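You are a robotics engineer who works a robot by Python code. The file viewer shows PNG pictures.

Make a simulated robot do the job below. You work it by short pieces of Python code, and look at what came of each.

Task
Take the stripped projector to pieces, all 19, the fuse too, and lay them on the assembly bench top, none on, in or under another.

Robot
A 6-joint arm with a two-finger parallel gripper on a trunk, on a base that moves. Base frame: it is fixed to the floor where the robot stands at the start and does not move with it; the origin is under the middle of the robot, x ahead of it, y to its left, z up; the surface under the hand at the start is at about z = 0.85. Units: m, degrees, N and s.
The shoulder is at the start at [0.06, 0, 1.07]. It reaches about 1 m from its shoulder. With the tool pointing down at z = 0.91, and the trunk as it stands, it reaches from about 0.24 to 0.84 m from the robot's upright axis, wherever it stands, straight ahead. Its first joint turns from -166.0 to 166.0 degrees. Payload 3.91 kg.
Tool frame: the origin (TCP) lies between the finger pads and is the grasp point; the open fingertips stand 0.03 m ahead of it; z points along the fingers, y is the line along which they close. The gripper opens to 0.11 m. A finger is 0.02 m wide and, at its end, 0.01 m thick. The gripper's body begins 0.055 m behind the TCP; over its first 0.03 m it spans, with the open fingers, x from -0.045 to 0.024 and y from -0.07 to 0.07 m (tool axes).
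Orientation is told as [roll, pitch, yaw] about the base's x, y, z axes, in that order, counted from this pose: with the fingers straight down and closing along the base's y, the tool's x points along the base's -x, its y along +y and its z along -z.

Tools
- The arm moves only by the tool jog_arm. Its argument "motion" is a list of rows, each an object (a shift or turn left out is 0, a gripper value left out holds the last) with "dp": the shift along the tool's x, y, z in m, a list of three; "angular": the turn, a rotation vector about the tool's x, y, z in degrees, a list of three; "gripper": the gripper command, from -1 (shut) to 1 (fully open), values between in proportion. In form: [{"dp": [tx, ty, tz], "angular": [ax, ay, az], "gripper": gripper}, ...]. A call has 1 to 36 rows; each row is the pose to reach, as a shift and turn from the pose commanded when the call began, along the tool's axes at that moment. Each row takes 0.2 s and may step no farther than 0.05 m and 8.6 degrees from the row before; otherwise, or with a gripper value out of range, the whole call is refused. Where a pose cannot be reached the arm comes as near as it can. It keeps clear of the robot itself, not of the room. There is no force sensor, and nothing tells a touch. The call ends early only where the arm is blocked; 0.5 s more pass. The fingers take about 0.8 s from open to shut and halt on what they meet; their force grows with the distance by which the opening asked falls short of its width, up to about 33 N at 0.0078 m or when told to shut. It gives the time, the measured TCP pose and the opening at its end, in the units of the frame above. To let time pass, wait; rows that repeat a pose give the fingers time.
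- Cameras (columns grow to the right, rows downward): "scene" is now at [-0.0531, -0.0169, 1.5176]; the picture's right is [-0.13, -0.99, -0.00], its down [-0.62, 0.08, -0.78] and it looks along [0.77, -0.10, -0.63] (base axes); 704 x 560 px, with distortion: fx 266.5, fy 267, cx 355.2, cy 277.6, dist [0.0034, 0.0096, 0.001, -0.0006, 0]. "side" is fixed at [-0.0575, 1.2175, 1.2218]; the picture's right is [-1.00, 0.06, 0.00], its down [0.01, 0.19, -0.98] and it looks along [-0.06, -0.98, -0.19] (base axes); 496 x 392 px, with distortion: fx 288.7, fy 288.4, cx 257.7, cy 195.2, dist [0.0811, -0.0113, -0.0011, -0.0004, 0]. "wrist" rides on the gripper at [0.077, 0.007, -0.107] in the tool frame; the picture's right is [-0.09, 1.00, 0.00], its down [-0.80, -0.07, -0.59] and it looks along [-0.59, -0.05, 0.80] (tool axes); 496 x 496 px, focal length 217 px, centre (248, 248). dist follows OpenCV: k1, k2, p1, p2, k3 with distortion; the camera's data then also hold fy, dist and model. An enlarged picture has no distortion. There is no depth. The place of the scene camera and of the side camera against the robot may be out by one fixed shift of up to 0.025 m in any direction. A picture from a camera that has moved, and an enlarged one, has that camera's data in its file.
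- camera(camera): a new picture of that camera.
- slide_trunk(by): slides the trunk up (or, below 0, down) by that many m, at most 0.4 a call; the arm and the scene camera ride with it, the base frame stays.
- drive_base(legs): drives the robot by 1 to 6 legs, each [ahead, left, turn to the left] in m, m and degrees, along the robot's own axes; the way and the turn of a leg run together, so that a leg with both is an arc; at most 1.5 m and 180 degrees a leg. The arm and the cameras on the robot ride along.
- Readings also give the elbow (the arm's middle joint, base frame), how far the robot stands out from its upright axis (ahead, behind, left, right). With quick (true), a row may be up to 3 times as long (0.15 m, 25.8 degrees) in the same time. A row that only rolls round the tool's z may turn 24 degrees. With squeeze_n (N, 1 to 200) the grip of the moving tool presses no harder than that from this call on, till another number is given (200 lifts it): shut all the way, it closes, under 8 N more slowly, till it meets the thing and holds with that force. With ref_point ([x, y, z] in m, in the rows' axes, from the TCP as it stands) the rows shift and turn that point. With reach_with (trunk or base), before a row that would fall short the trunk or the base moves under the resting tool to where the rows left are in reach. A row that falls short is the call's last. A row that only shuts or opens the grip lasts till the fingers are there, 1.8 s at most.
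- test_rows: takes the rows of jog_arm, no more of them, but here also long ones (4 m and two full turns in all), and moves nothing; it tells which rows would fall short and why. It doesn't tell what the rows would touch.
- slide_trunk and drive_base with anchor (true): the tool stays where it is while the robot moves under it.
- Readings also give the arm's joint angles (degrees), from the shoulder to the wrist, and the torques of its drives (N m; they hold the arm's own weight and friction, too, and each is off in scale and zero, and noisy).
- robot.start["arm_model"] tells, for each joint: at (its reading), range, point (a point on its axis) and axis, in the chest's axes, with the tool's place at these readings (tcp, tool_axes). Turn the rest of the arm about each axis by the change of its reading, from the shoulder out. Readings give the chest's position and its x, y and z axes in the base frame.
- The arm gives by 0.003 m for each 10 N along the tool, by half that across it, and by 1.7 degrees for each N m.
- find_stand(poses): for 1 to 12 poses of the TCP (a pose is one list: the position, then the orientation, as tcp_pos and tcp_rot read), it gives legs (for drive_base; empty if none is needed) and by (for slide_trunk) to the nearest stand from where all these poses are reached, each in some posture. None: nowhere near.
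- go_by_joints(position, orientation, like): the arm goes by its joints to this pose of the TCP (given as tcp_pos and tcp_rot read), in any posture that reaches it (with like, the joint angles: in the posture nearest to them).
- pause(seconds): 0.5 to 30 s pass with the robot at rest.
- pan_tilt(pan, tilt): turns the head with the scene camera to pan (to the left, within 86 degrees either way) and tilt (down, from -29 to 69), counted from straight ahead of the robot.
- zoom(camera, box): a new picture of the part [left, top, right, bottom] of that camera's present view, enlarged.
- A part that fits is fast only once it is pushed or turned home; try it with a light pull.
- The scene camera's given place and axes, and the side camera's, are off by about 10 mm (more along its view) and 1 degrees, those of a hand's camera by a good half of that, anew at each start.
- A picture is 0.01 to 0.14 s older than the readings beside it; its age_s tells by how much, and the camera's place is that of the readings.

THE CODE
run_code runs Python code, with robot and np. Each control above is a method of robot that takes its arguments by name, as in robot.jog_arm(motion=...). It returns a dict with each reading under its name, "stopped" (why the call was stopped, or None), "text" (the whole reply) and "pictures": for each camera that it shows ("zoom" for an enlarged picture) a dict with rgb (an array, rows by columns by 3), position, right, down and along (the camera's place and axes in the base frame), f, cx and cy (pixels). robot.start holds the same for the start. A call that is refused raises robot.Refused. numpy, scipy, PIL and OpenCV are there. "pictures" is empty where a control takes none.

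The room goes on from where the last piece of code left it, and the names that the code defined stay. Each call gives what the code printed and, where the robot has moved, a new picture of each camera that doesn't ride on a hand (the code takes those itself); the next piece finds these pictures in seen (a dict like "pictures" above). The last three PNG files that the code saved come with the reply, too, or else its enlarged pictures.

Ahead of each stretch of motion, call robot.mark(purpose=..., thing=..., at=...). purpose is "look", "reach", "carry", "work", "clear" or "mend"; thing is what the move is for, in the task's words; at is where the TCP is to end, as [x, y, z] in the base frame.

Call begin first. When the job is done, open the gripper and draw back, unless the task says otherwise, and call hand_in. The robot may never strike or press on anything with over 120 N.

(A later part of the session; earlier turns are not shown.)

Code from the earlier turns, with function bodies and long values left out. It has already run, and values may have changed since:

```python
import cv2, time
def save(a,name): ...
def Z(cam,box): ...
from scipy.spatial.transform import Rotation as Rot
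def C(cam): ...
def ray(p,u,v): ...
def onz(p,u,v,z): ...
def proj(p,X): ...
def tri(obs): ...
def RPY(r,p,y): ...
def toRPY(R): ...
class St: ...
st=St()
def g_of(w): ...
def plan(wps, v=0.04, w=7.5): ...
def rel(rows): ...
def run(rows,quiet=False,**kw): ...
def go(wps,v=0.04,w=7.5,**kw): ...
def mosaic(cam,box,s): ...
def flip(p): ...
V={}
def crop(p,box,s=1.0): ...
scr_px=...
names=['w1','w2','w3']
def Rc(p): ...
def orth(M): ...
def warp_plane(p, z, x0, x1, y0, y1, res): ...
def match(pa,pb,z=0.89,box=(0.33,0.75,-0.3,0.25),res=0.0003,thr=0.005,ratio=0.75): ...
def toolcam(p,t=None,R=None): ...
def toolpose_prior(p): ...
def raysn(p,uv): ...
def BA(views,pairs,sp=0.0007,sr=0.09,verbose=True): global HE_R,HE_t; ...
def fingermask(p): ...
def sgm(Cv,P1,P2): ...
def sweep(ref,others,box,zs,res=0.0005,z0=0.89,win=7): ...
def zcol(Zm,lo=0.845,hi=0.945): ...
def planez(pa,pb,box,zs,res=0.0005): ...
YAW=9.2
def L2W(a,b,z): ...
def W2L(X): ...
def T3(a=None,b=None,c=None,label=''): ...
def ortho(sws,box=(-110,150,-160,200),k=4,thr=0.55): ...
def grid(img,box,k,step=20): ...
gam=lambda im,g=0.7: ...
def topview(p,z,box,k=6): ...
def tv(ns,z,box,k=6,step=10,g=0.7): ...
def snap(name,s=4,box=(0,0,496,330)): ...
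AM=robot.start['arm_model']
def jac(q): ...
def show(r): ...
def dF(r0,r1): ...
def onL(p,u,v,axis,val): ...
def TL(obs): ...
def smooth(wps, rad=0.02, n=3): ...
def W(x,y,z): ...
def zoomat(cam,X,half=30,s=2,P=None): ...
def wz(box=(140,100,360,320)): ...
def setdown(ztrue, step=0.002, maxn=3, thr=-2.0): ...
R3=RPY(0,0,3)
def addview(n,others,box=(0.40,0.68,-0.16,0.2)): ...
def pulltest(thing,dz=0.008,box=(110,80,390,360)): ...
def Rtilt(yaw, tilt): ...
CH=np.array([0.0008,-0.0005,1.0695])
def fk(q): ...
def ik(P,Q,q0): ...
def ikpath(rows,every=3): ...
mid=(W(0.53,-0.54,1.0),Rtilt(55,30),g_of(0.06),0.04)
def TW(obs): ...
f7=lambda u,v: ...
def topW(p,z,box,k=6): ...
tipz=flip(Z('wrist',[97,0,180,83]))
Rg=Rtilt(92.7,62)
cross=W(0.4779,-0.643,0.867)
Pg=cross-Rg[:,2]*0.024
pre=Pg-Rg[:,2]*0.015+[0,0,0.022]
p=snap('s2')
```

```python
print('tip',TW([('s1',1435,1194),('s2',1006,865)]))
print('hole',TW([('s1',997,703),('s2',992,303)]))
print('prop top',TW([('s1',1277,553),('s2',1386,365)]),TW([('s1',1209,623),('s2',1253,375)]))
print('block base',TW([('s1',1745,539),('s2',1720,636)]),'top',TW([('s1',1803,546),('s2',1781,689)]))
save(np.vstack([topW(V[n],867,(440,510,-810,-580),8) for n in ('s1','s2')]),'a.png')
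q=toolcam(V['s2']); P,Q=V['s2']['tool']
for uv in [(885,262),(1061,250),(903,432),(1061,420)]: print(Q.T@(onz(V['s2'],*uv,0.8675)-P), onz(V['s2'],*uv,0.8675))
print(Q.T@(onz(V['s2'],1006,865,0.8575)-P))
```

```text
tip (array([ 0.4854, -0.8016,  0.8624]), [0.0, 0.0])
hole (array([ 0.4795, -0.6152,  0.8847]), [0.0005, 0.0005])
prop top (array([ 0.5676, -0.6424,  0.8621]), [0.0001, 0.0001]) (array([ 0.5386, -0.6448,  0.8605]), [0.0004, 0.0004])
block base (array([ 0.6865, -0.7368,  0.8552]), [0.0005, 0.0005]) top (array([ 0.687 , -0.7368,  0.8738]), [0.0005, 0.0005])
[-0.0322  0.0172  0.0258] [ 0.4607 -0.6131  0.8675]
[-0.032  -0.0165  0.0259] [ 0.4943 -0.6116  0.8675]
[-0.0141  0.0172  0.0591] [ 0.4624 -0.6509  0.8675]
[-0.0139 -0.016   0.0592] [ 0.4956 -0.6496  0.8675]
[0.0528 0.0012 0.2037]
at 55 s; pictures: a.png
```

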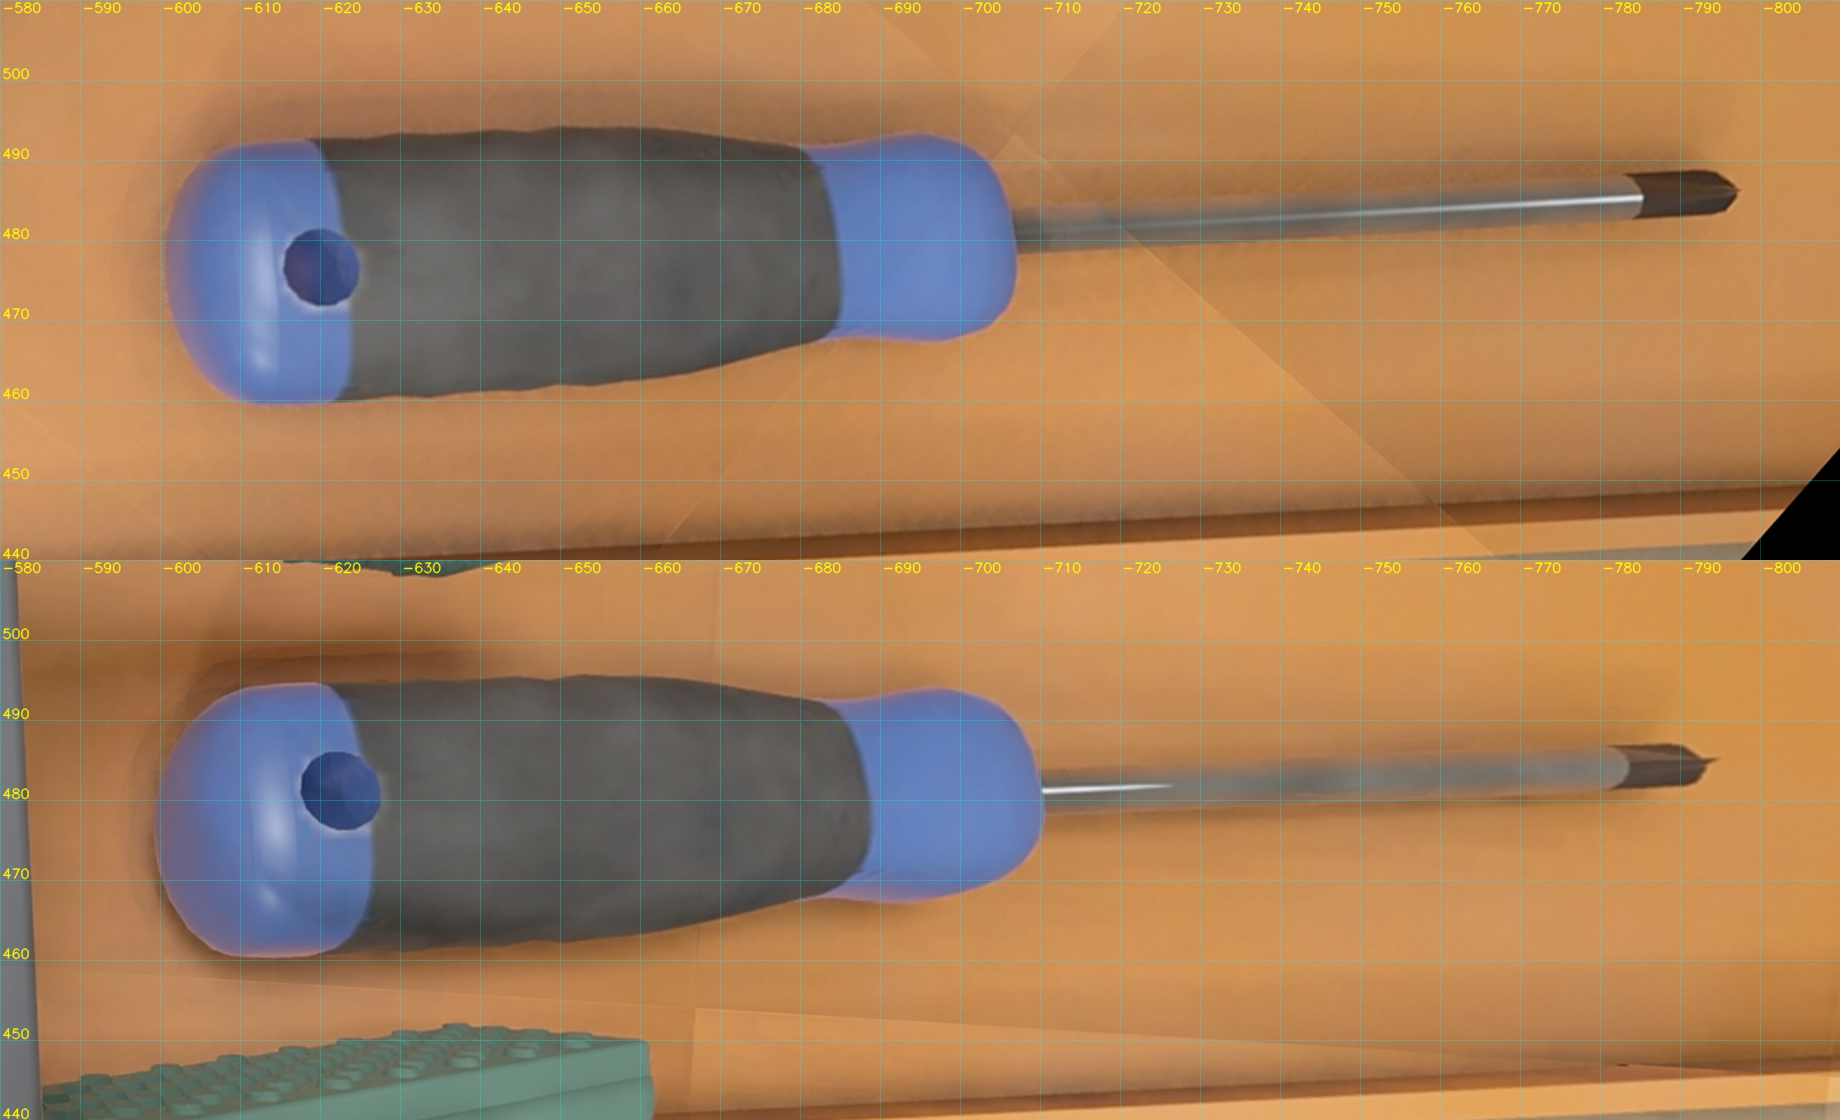

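```python
st.p=V['s2']['tool'][0].copy(); r0=st.last
Pg=W(0.4778,-0.622,0.880)
r=go([(Pg+[0,0.002,0.008],None,None,0.012),(Pg,None,None,0.005)]); print(dF(r0,r))
p=snap('s3',3); save(p['rgb'],'a.png'); print(p['tool'][0],toRPY(p['tool'][1]))
print(onz(p,*(np.array([992,303])*0+proj(p,[[0.4795,-0.6152,0.8847]])[0]),0.8847),proj(p,[[0.4795,-0.6152,0.8847]]))
if abs(dF(r0,r)[2])<6:
    r=go([(None,None,-1)],squeeze_n=200)
    p=snap('s4',3); save(p['rgb'],'b.png'); print(p['tool'][0],toRPY(p['tool'][1]))
```

```text
t 56.7 L [-122.3 -611.2  879.1] pos [0.477, -0.6229, 0.8791] rot [0.4, 61.6, 93.1] w 0.0479 stop None 
  err mm [-0.8 -0.9 -0.9] J [50.2, 69.5, 0.0, 75.0, -119.1, 37.5, -35.3] T [0.61, -27.53, 0.29, -5.4, -0.24, 0.71, 0.04]
[0.5 0.2 0.2]
[ 0.4775 -0.623   0.8791] [ 0.3237 61.5694 93.0279]
[ 0.4795 -0.6152  0.8847] [[754.3558 200.8851]]
t 57.8 L [-122.5 -611.2  879.3] pos [0.4768, -0.6229, 0.8793] rot [-0.3, 61.9, 92.5] w 0.0327 stop None 
  err mm [-1.  -0.9 -0.7] J [50.3, 69.6, 0.0, 75.0, -119.8, 37.7, -34.5] T [1.64, -27.12, 0.47, -5.87, -0.1, 0.79, 0.1]
[ 0.4764 -0.6231  0.8786] [-0.3183 61.8552 92.4738]
at 58 s; pictures: scene, side, a.png, b.png
```

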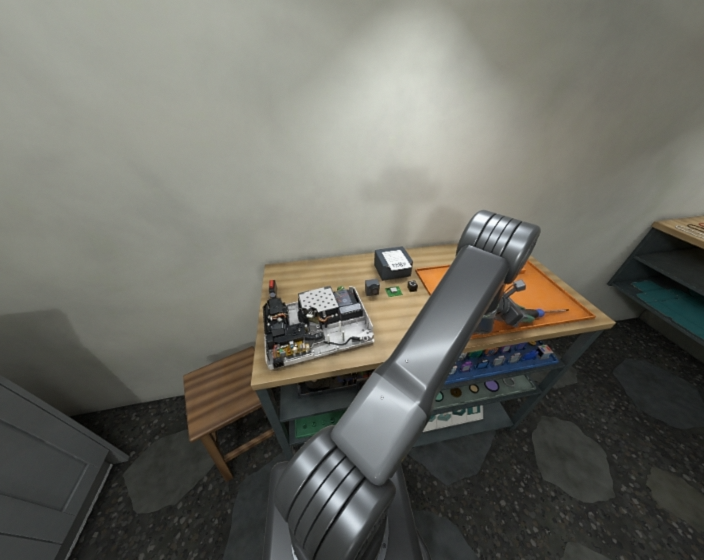

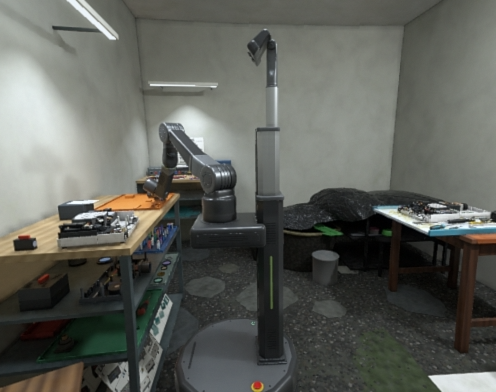

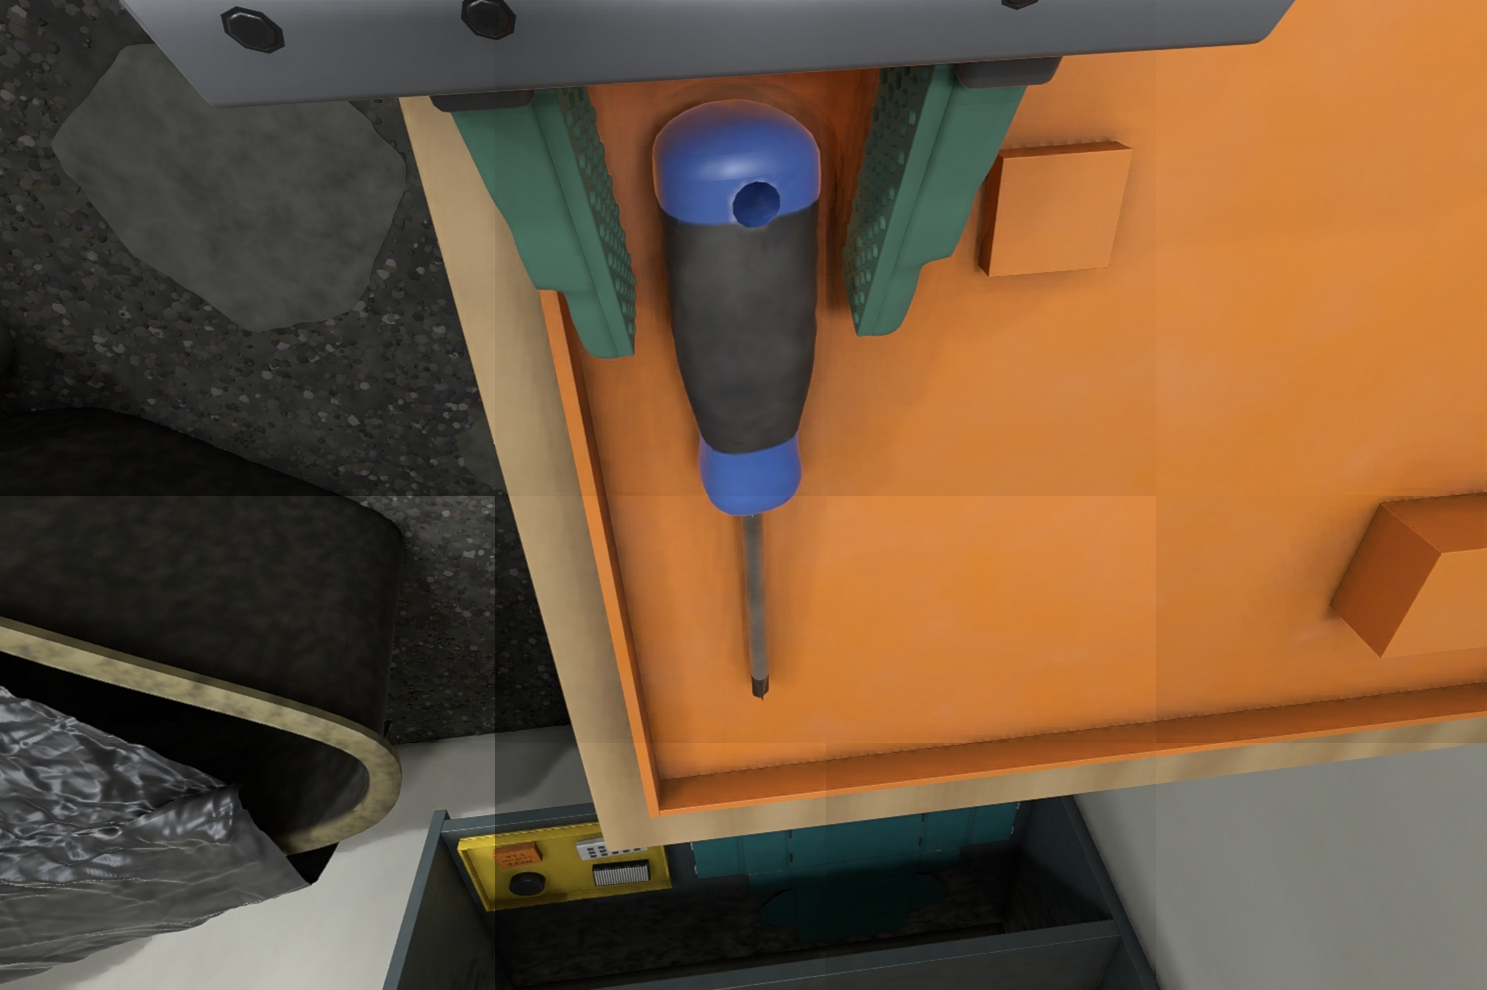

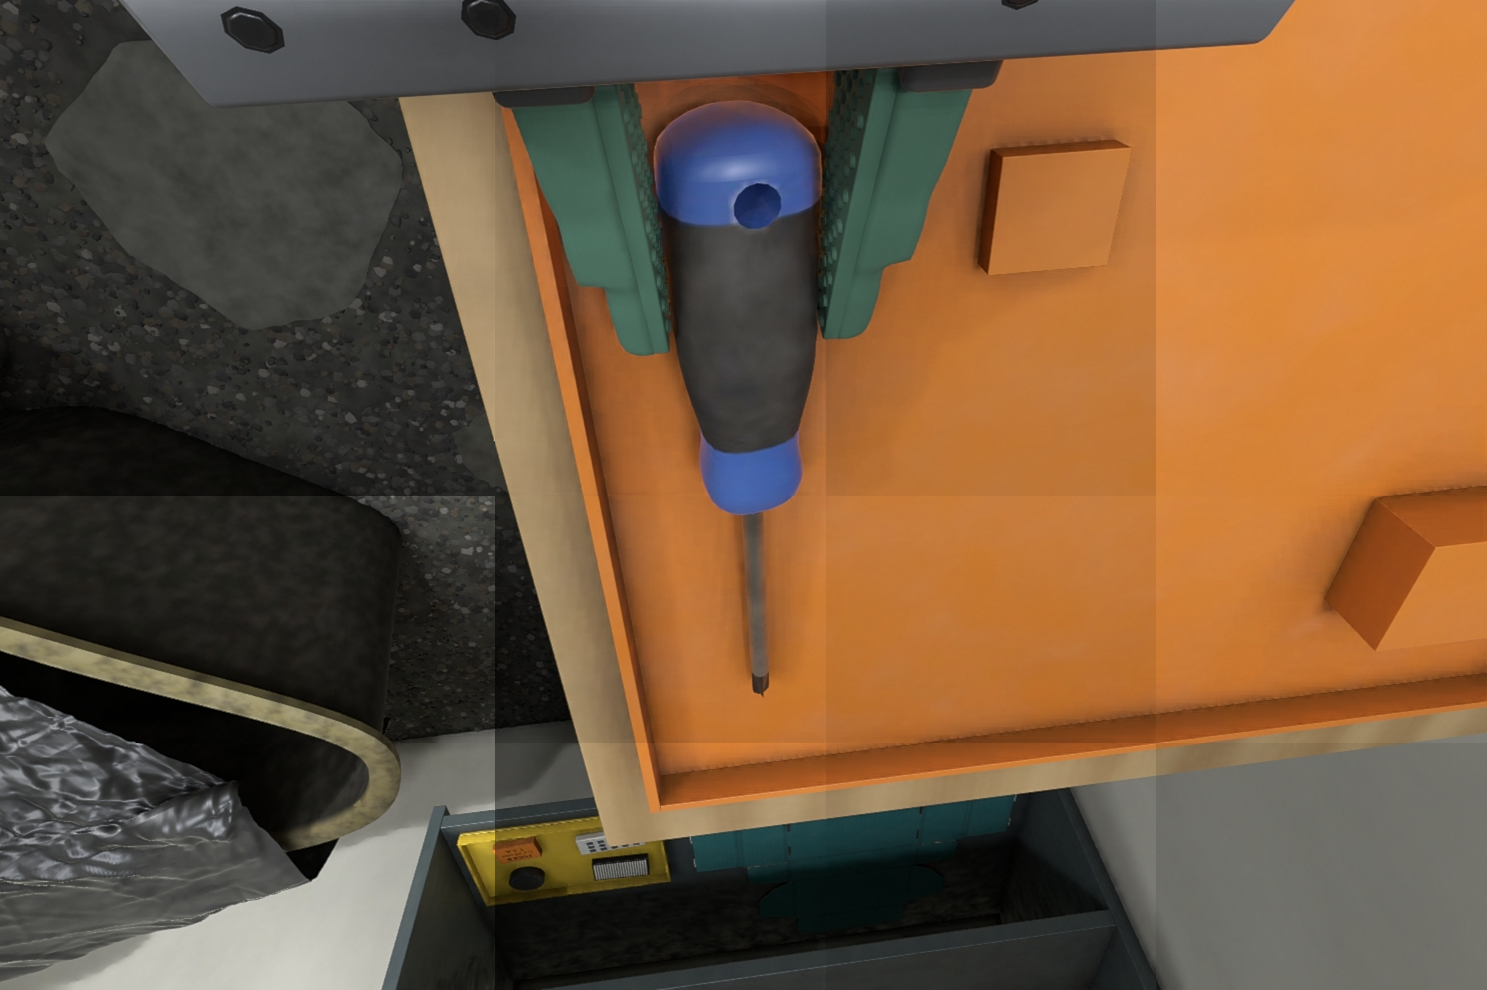

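```python
print('tip',TW([('s1',1435,1194),('s2',1006,865),('s3',762.5,699.5)]),TW([('s1',1435,1194),('s3',762.5,699.5)]),TW([('s1',1435,1194),('w0',*f7(1772,218))]))
print('hole',TW([('s1',997,703),('s2',992,303),('s3',756,204)]))
P,Q=V['s3']['tool']
tipW=onz(V['s3'],762.5,699.5,0.8615); holeW=onz(V['s3'],756,204,0.8845)
axp=W(0.4775,holeW[1],0.8686)
print(tipW,holeW,'tool:',Q.T@(tipW-P),Q.T@(holeW-P),Q.T@(axp-P),np.linalg.norm(tipW-holeW),np.linalg.norm(tipW-axp))
DPOSE=(st.p.copy(),st.R.copy())
q=toolcam(V['s4'])
def ony(q,u,v,y=0.0):
    o,d=ray(q,u,v); return o+d*(y-o[1])/d[1]
o,d=ray(q,763,696); print(o+d*np.linalg.norm(Q.T@(tipW-P)-o))
tz=flip(Z('wrist',[200,60,283,143])); save(crop(tz,[150,100,350,300],5)['rgb'],'a.png')
```

```text
tip (array([ 0.4855, -0.8011,  0.8628]), [0.0001, 0.0002, 0.0002]) (array([ 0.4856, -0.8009,  0.8631]), [0.0001, 0.0001]) (array([ 0.4848, -0.8063,  0.8573]), [0.0001, 0.0001])
hole (array([ 0.4796, -0.6151,  0.8856]), [0.0004, 0.0006, 0.0004])
[ 0.4859 -0.8035  0.8615] [ 0.4798 -0.6159  0.8845] tool: [0.0706 0.0003 0.1673] [ 0.0014 -0.0026 -0.0087] [-0.0126 -0.0003 -0.0012] 0.1891182040026673 0.187937818599752
[ 0.0696 -0.      0.1673]
at 58 s; pictures: a.png
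```

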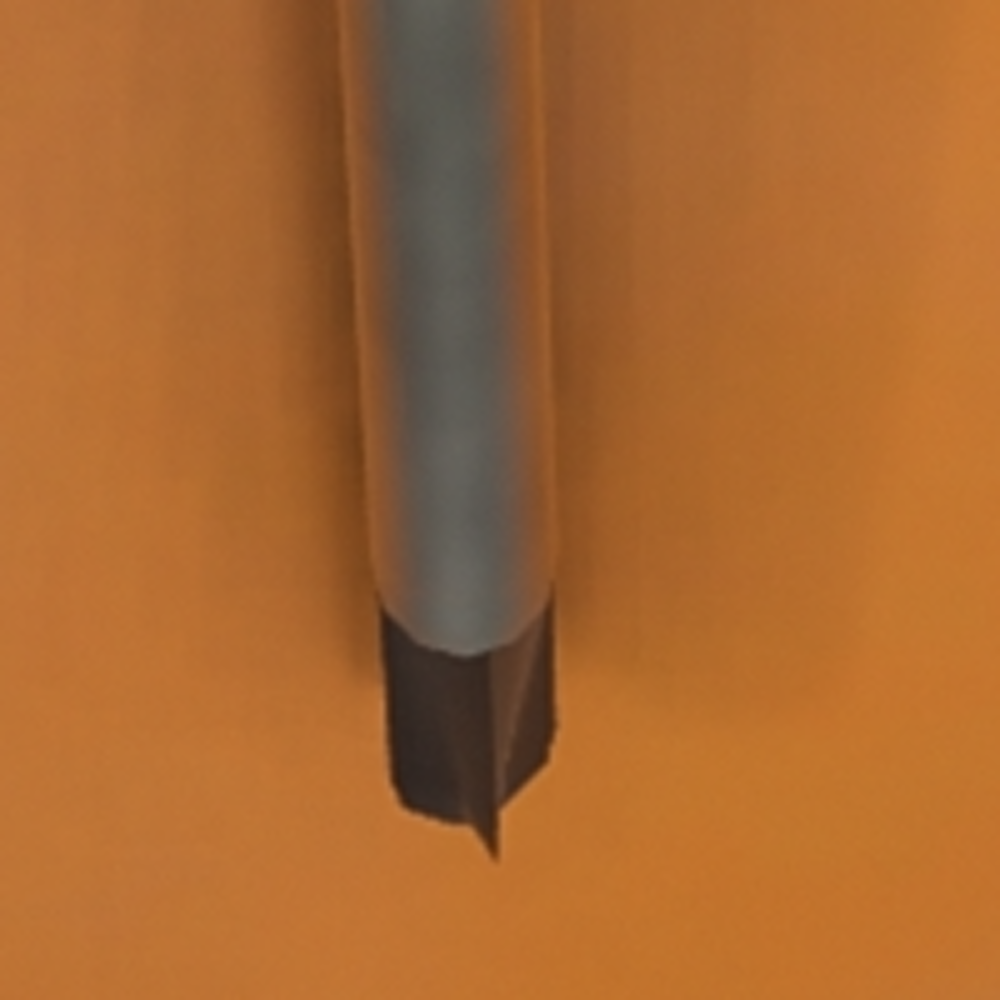

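```python
tzc=toolcam(crop(tz,[150,100,350,300],5)); o,d=ray(tzc,472,815)
TIP=o+d*(0.1678-o[2])/d[2]; AXP=np.array([-0.0126,0.0,-0.0012]); DAX=(TIP-AXP)/np.linalg.norm(TIP-AXP); print(TIP,DAX,np.degrees(np.arctan2(DAX[0],DAX[2])))
def Rdrv(yaw):
    # tool orientation with the driver straight down, hand turned by yaw
    ax=np.cross(DAX,[0,0,1.]); ang=np.arcsin(np.linalg.norm(ax))
    C_=Rot.from_rotvec(ax/max(np.linalg.norm(ax),1e-12)*ang).as_matrix()
    return RPY(0,0,yaw)@C_
def tipnow(): return st.p+st.R@TIP
def tipplan(wps,v=0.035,w=7.0):
    out=[];t=tipnow();R=st.R.copy();g=st.g
    for wp in wps:
        T=t if wp[0] is None else np.array(wp[0],float); Q=R if wp[1] is None else wp[1]; vv=wp[2] if len(wp)>2 else v
        rv=Rot.from_matrix(R.T@Q).as_rotvec()
        n=max(1,int(np.ceil(np.linalg.norm(T-t)/vv-1e-6)),int(np.ceil(np.degrees(np.linalg.norm(rv))/w-1e-6)),int(np.ceil(np.linalg.norm((T-Q@TIP)-(t-R@TIP))/0.04)))
        for i in range(1,n+1):
            s=i/n; Ri=R@Rot.from_rotvec(rv*s).as_matrix(); out.append((t+(T-t)*s-Ri@TIP,Ri,g))
        t,R=T,Q
    return out
def refine(k):
    return TL([(n,*uv) for n,uv in zip(names,scr_px[k]) if uv])
for k in scr_px: print(k,refine(k))
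S=L2W(6.6,78.5,893.5)
t0_=tipnow()
rows=tipplan([(t0_+[0,0,0.03],None,0.015),(t0_+[0,0.03,0.075],None,0.03),(W(0.52,-0.42,0.965),Rtilt(50,10),0.045),(S+[0,-0.04,0.075],Rdrv(YAW),0.045),(S+[0,0,0.05],Rdrv(YAW),0.03),(S+[0,0,0.012],Rdrv(YAW),0.015)])
print(len(rows)); ikpath(rows)
print(Rdrv(YAW)@DAX)
```

```text
[0.0685 0.0009 0.1678] [0.4326 0.0046 0.9016] 25.631998924271496
fanA (array([ 95.9, 109.5, 909.8]), [0.0003, 0.0005, 0.0002])
fanB (array([ 67.3, 109.2, 909.8]), [0.0004, 0.0004, 0.0006])
cover (array([  6.3,  78.4, 894.7]), [0.0004, 0.0002, 0.0003])
duct (array([ -6.3,  51.1, 884.1]), [0.0004, 0.0005, 0.0006])
psu (array([ 21.2,  -2.8, 913.6]), [0.0005, 0.0002, 0.0003])
mainsR (array([-30.5,  71.9, 879.5]), [0.0003, 0.0, 0.0003])
mainsL (array([-38.6, 160.7, 880.3]), [0.0001, 0.0001])
30
0 [ 0.478 -0.622  0.895] [  50.   68.    0.   75. -118.   37.  -37.]
3 [ 0.478 -0.592  0.955] [  48.   60.    0.   81. -113.   38.  -40.]
6 [ 0.521 -0.499  1.011] [ 34.  52.   0.  78. -64.  46. -66.]
9 [ 0.555 -0.425  1.063] [ 27.  48.   0.  65. -34.  64. -78.]
12 [ 0.578 -0.364  1.106] [ 25.  47.   0.  54. -15.  81. -76.]
15 [ 0.57  -0.279  1.129] [ 21.  39.   0.  61.  -4.  80. -63.]
18 [ 0.546 -0.177  1.141] [ 14.  27.   0.  76.   2.  70. -46.]
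21 [ 0.517 -0.072  1.148] [  3.  16.   0.  90.   4.  58. -25.]
24 [0.483 0.037 1.149] [-15.   8.   0. 103.  -4.  44.   8.]
27 [0.483 0.077 1.112] [-21.  11.   0. 107.  -9.  37.  18.]
29 [0.483 0.077 1.086] [-21.  14.   0. 109. -10.  32.  20.]
[ 0.  0. -1.]
at 58 s; pictures: none, as the robot has not moved
```

```python
S=L2W(6.4,78.4,894.5)
rows=tipplan([(t0_+[0,0,0.03],None,0.015),(t0_+[0,0.03,0.075],None,0.03),(W(0.52,-0.42,0.965),Rtilt(50,10),0.045),(S+[0,-0.04,0.075],Rdrv(YAW),0.045),(S+[0,0,0.05],Rdrv(YAW),0.03),(S+[0,0,0.012],Rdrv(YAW),0.013)])
robot.mark(purpose='carry',thing='screwdriver',at=[float(x) for x in rows[-1][0]])
r=run(rows)
p=snap('t1'); save(p['rgb'],'a.png'); print(p['tool'][0],toRPY(p['tool'][1]))
tz=flip(Z('wrist',[200,60,283,143])); save(crop(tz,[100,100,400,400],4)['rgb'],'b.png')
save(gam(zoomat('side',S+[0,0,0.03],30)['rgb']),'c.png')
```

```text
t 64.9 L [  -6.4   78.5 1087.9] pos [0.4811, 0.0765, 1.0879] rot [-0.5, -25.4, 9.2] w 0.0327 stop None 
  err mm [-2.  -0.2  0.5] J [-21.5, 13.4, 0.0, 109.2, -10.4, 32.9, 19.9] T [0.44, -10.94, 0.34, -7.27, -1.01, -0.5, 0.13]
[0.4809 0.0764 1.0877] [ -0.4216 -25.442    9.1628]
at 65 s; pictures: scene, side, a.png, b.png, c.png
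```

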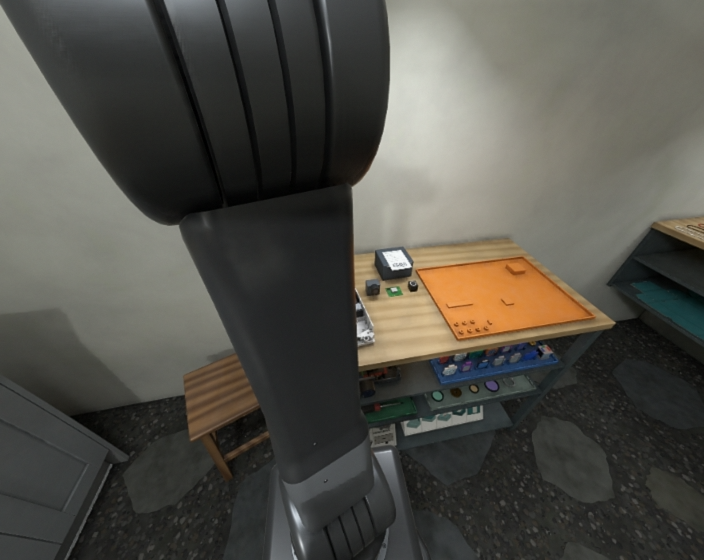

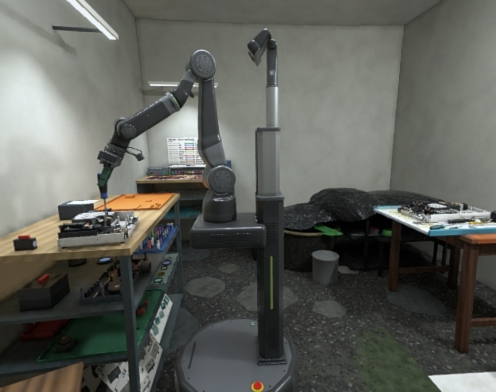

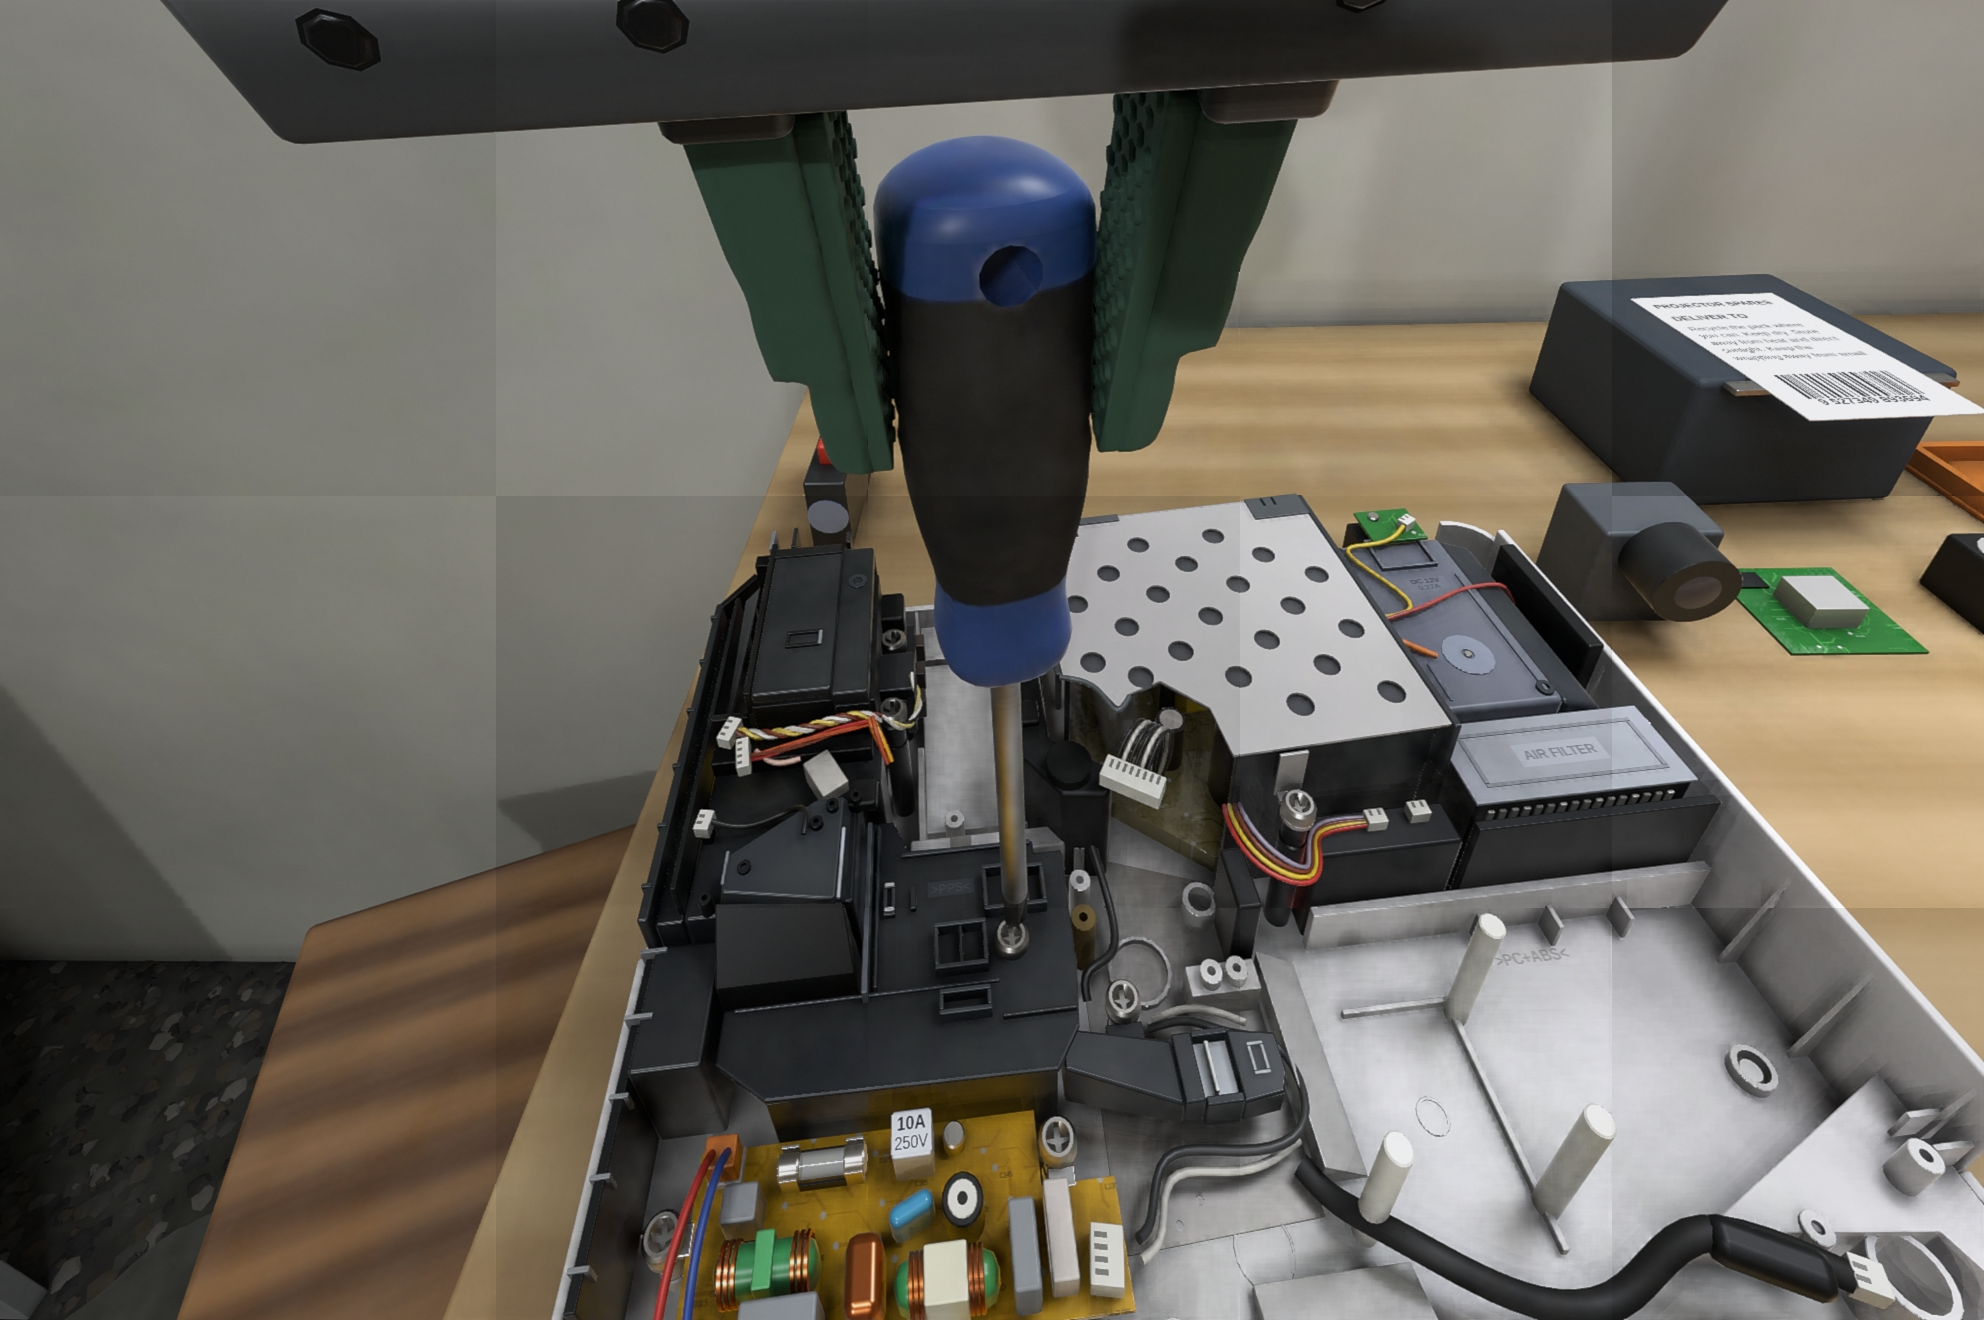

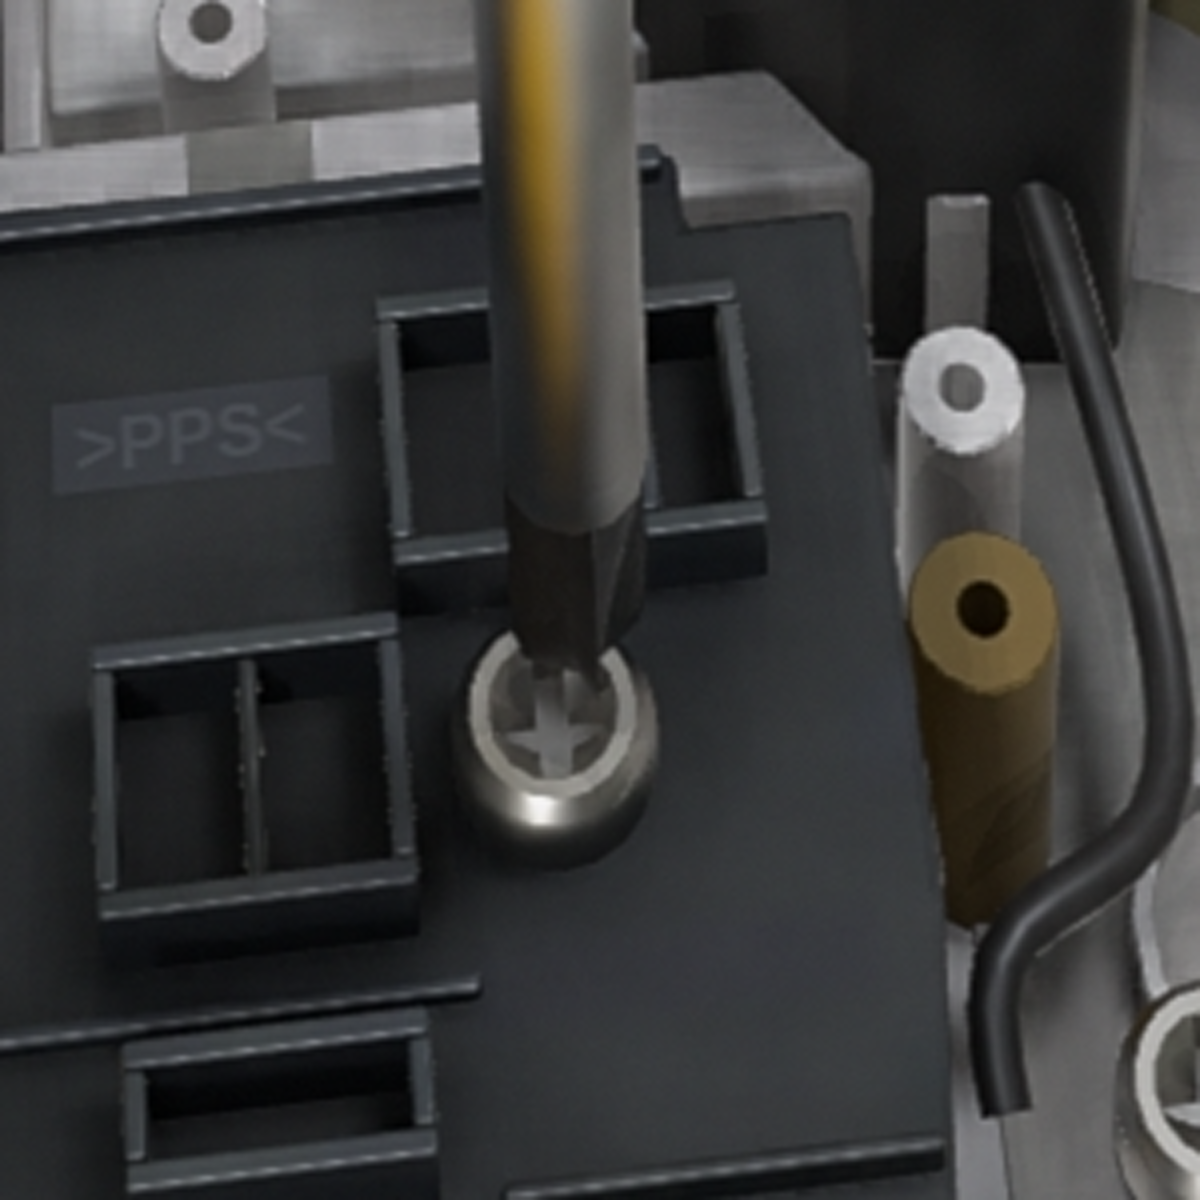

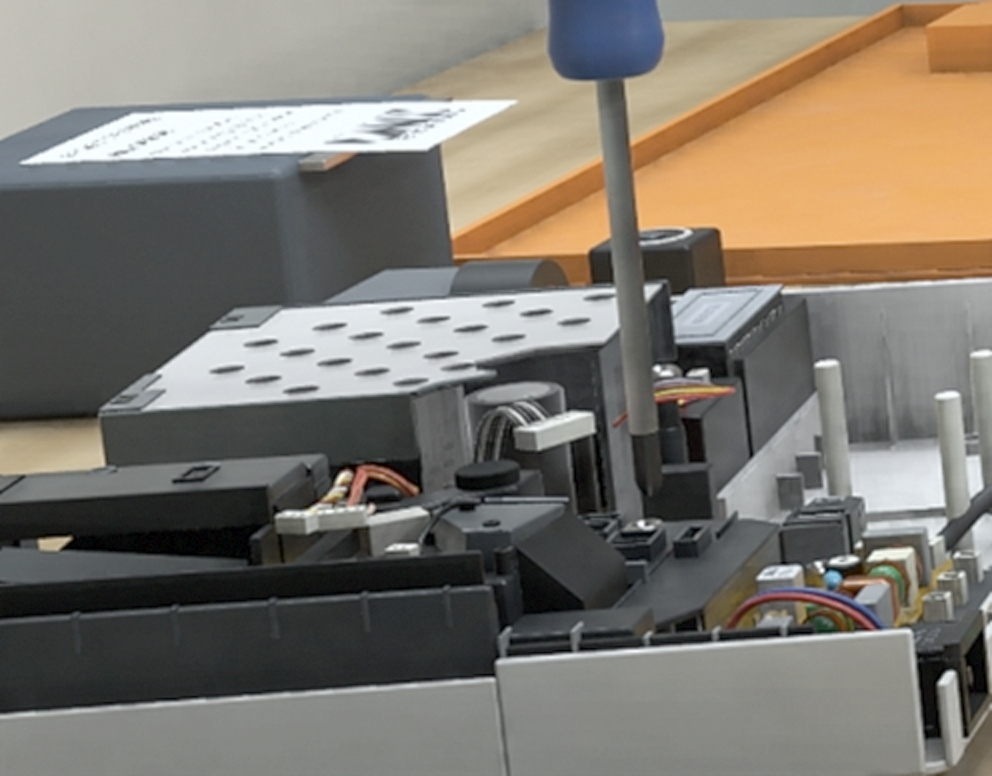

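```python
addview('t1',['w2','w3','l1','b1','c1'],box=(0.42,0.66,-0.14,0.2))
def headviews(k,S,ns,half=8,kk=14):
    ims=[]
    for n in ns:
        im=gam(topview(V[n],S[2],(S[0]-half,S[0]+half,S[1]-half,S[1]+half),kk)).copy(); c=int(half*kk)
        cv2.circle(im,(c,c),int(3.9*kk),(0,255,0),1); cv2.putText(im,k+' '+n,(2,12),0,0.45,(255,255,0),1); ims.append(im)
    return np.hstack(ims)
SC={'cover':[6.4,78.4,897.0],'duct':[-6.2,51.1,886.3],'psu':[21.3,-2.8,915.8],'mainsR':[-30.5,71.9,881.7],'mainsL':[-38.6,160.7,881.7],'fanA':[96,109.5,912],'fanB':[67.3,109.2,912]}
ns=['w1','w2','w3','l1','b1','c1','t1']
save(np.vstack([headviews(k,S_,ns) for k,S_ in SC.items()]),'a.png')
sd=mosaic('side',[55,195,140,255],6); save(gam(crop(sd,[0,0,9999,9999],3)['rgb']),'b.png'); print(sd['rgb'].shape,sd['f'])
```

```text
w2 172; w3 163; l1 110; b1 70; c1 83; 
HE [ 0.0771  0.0067 -0.0995] tool [0.4807 0.0757 1.0876] [ -0.37 -25.47   9.16] cmd [0.4831 0.0767 1.0874]
(388, 509, 3) 1756.3
at 65 s; pictures: a.png, b.png
```

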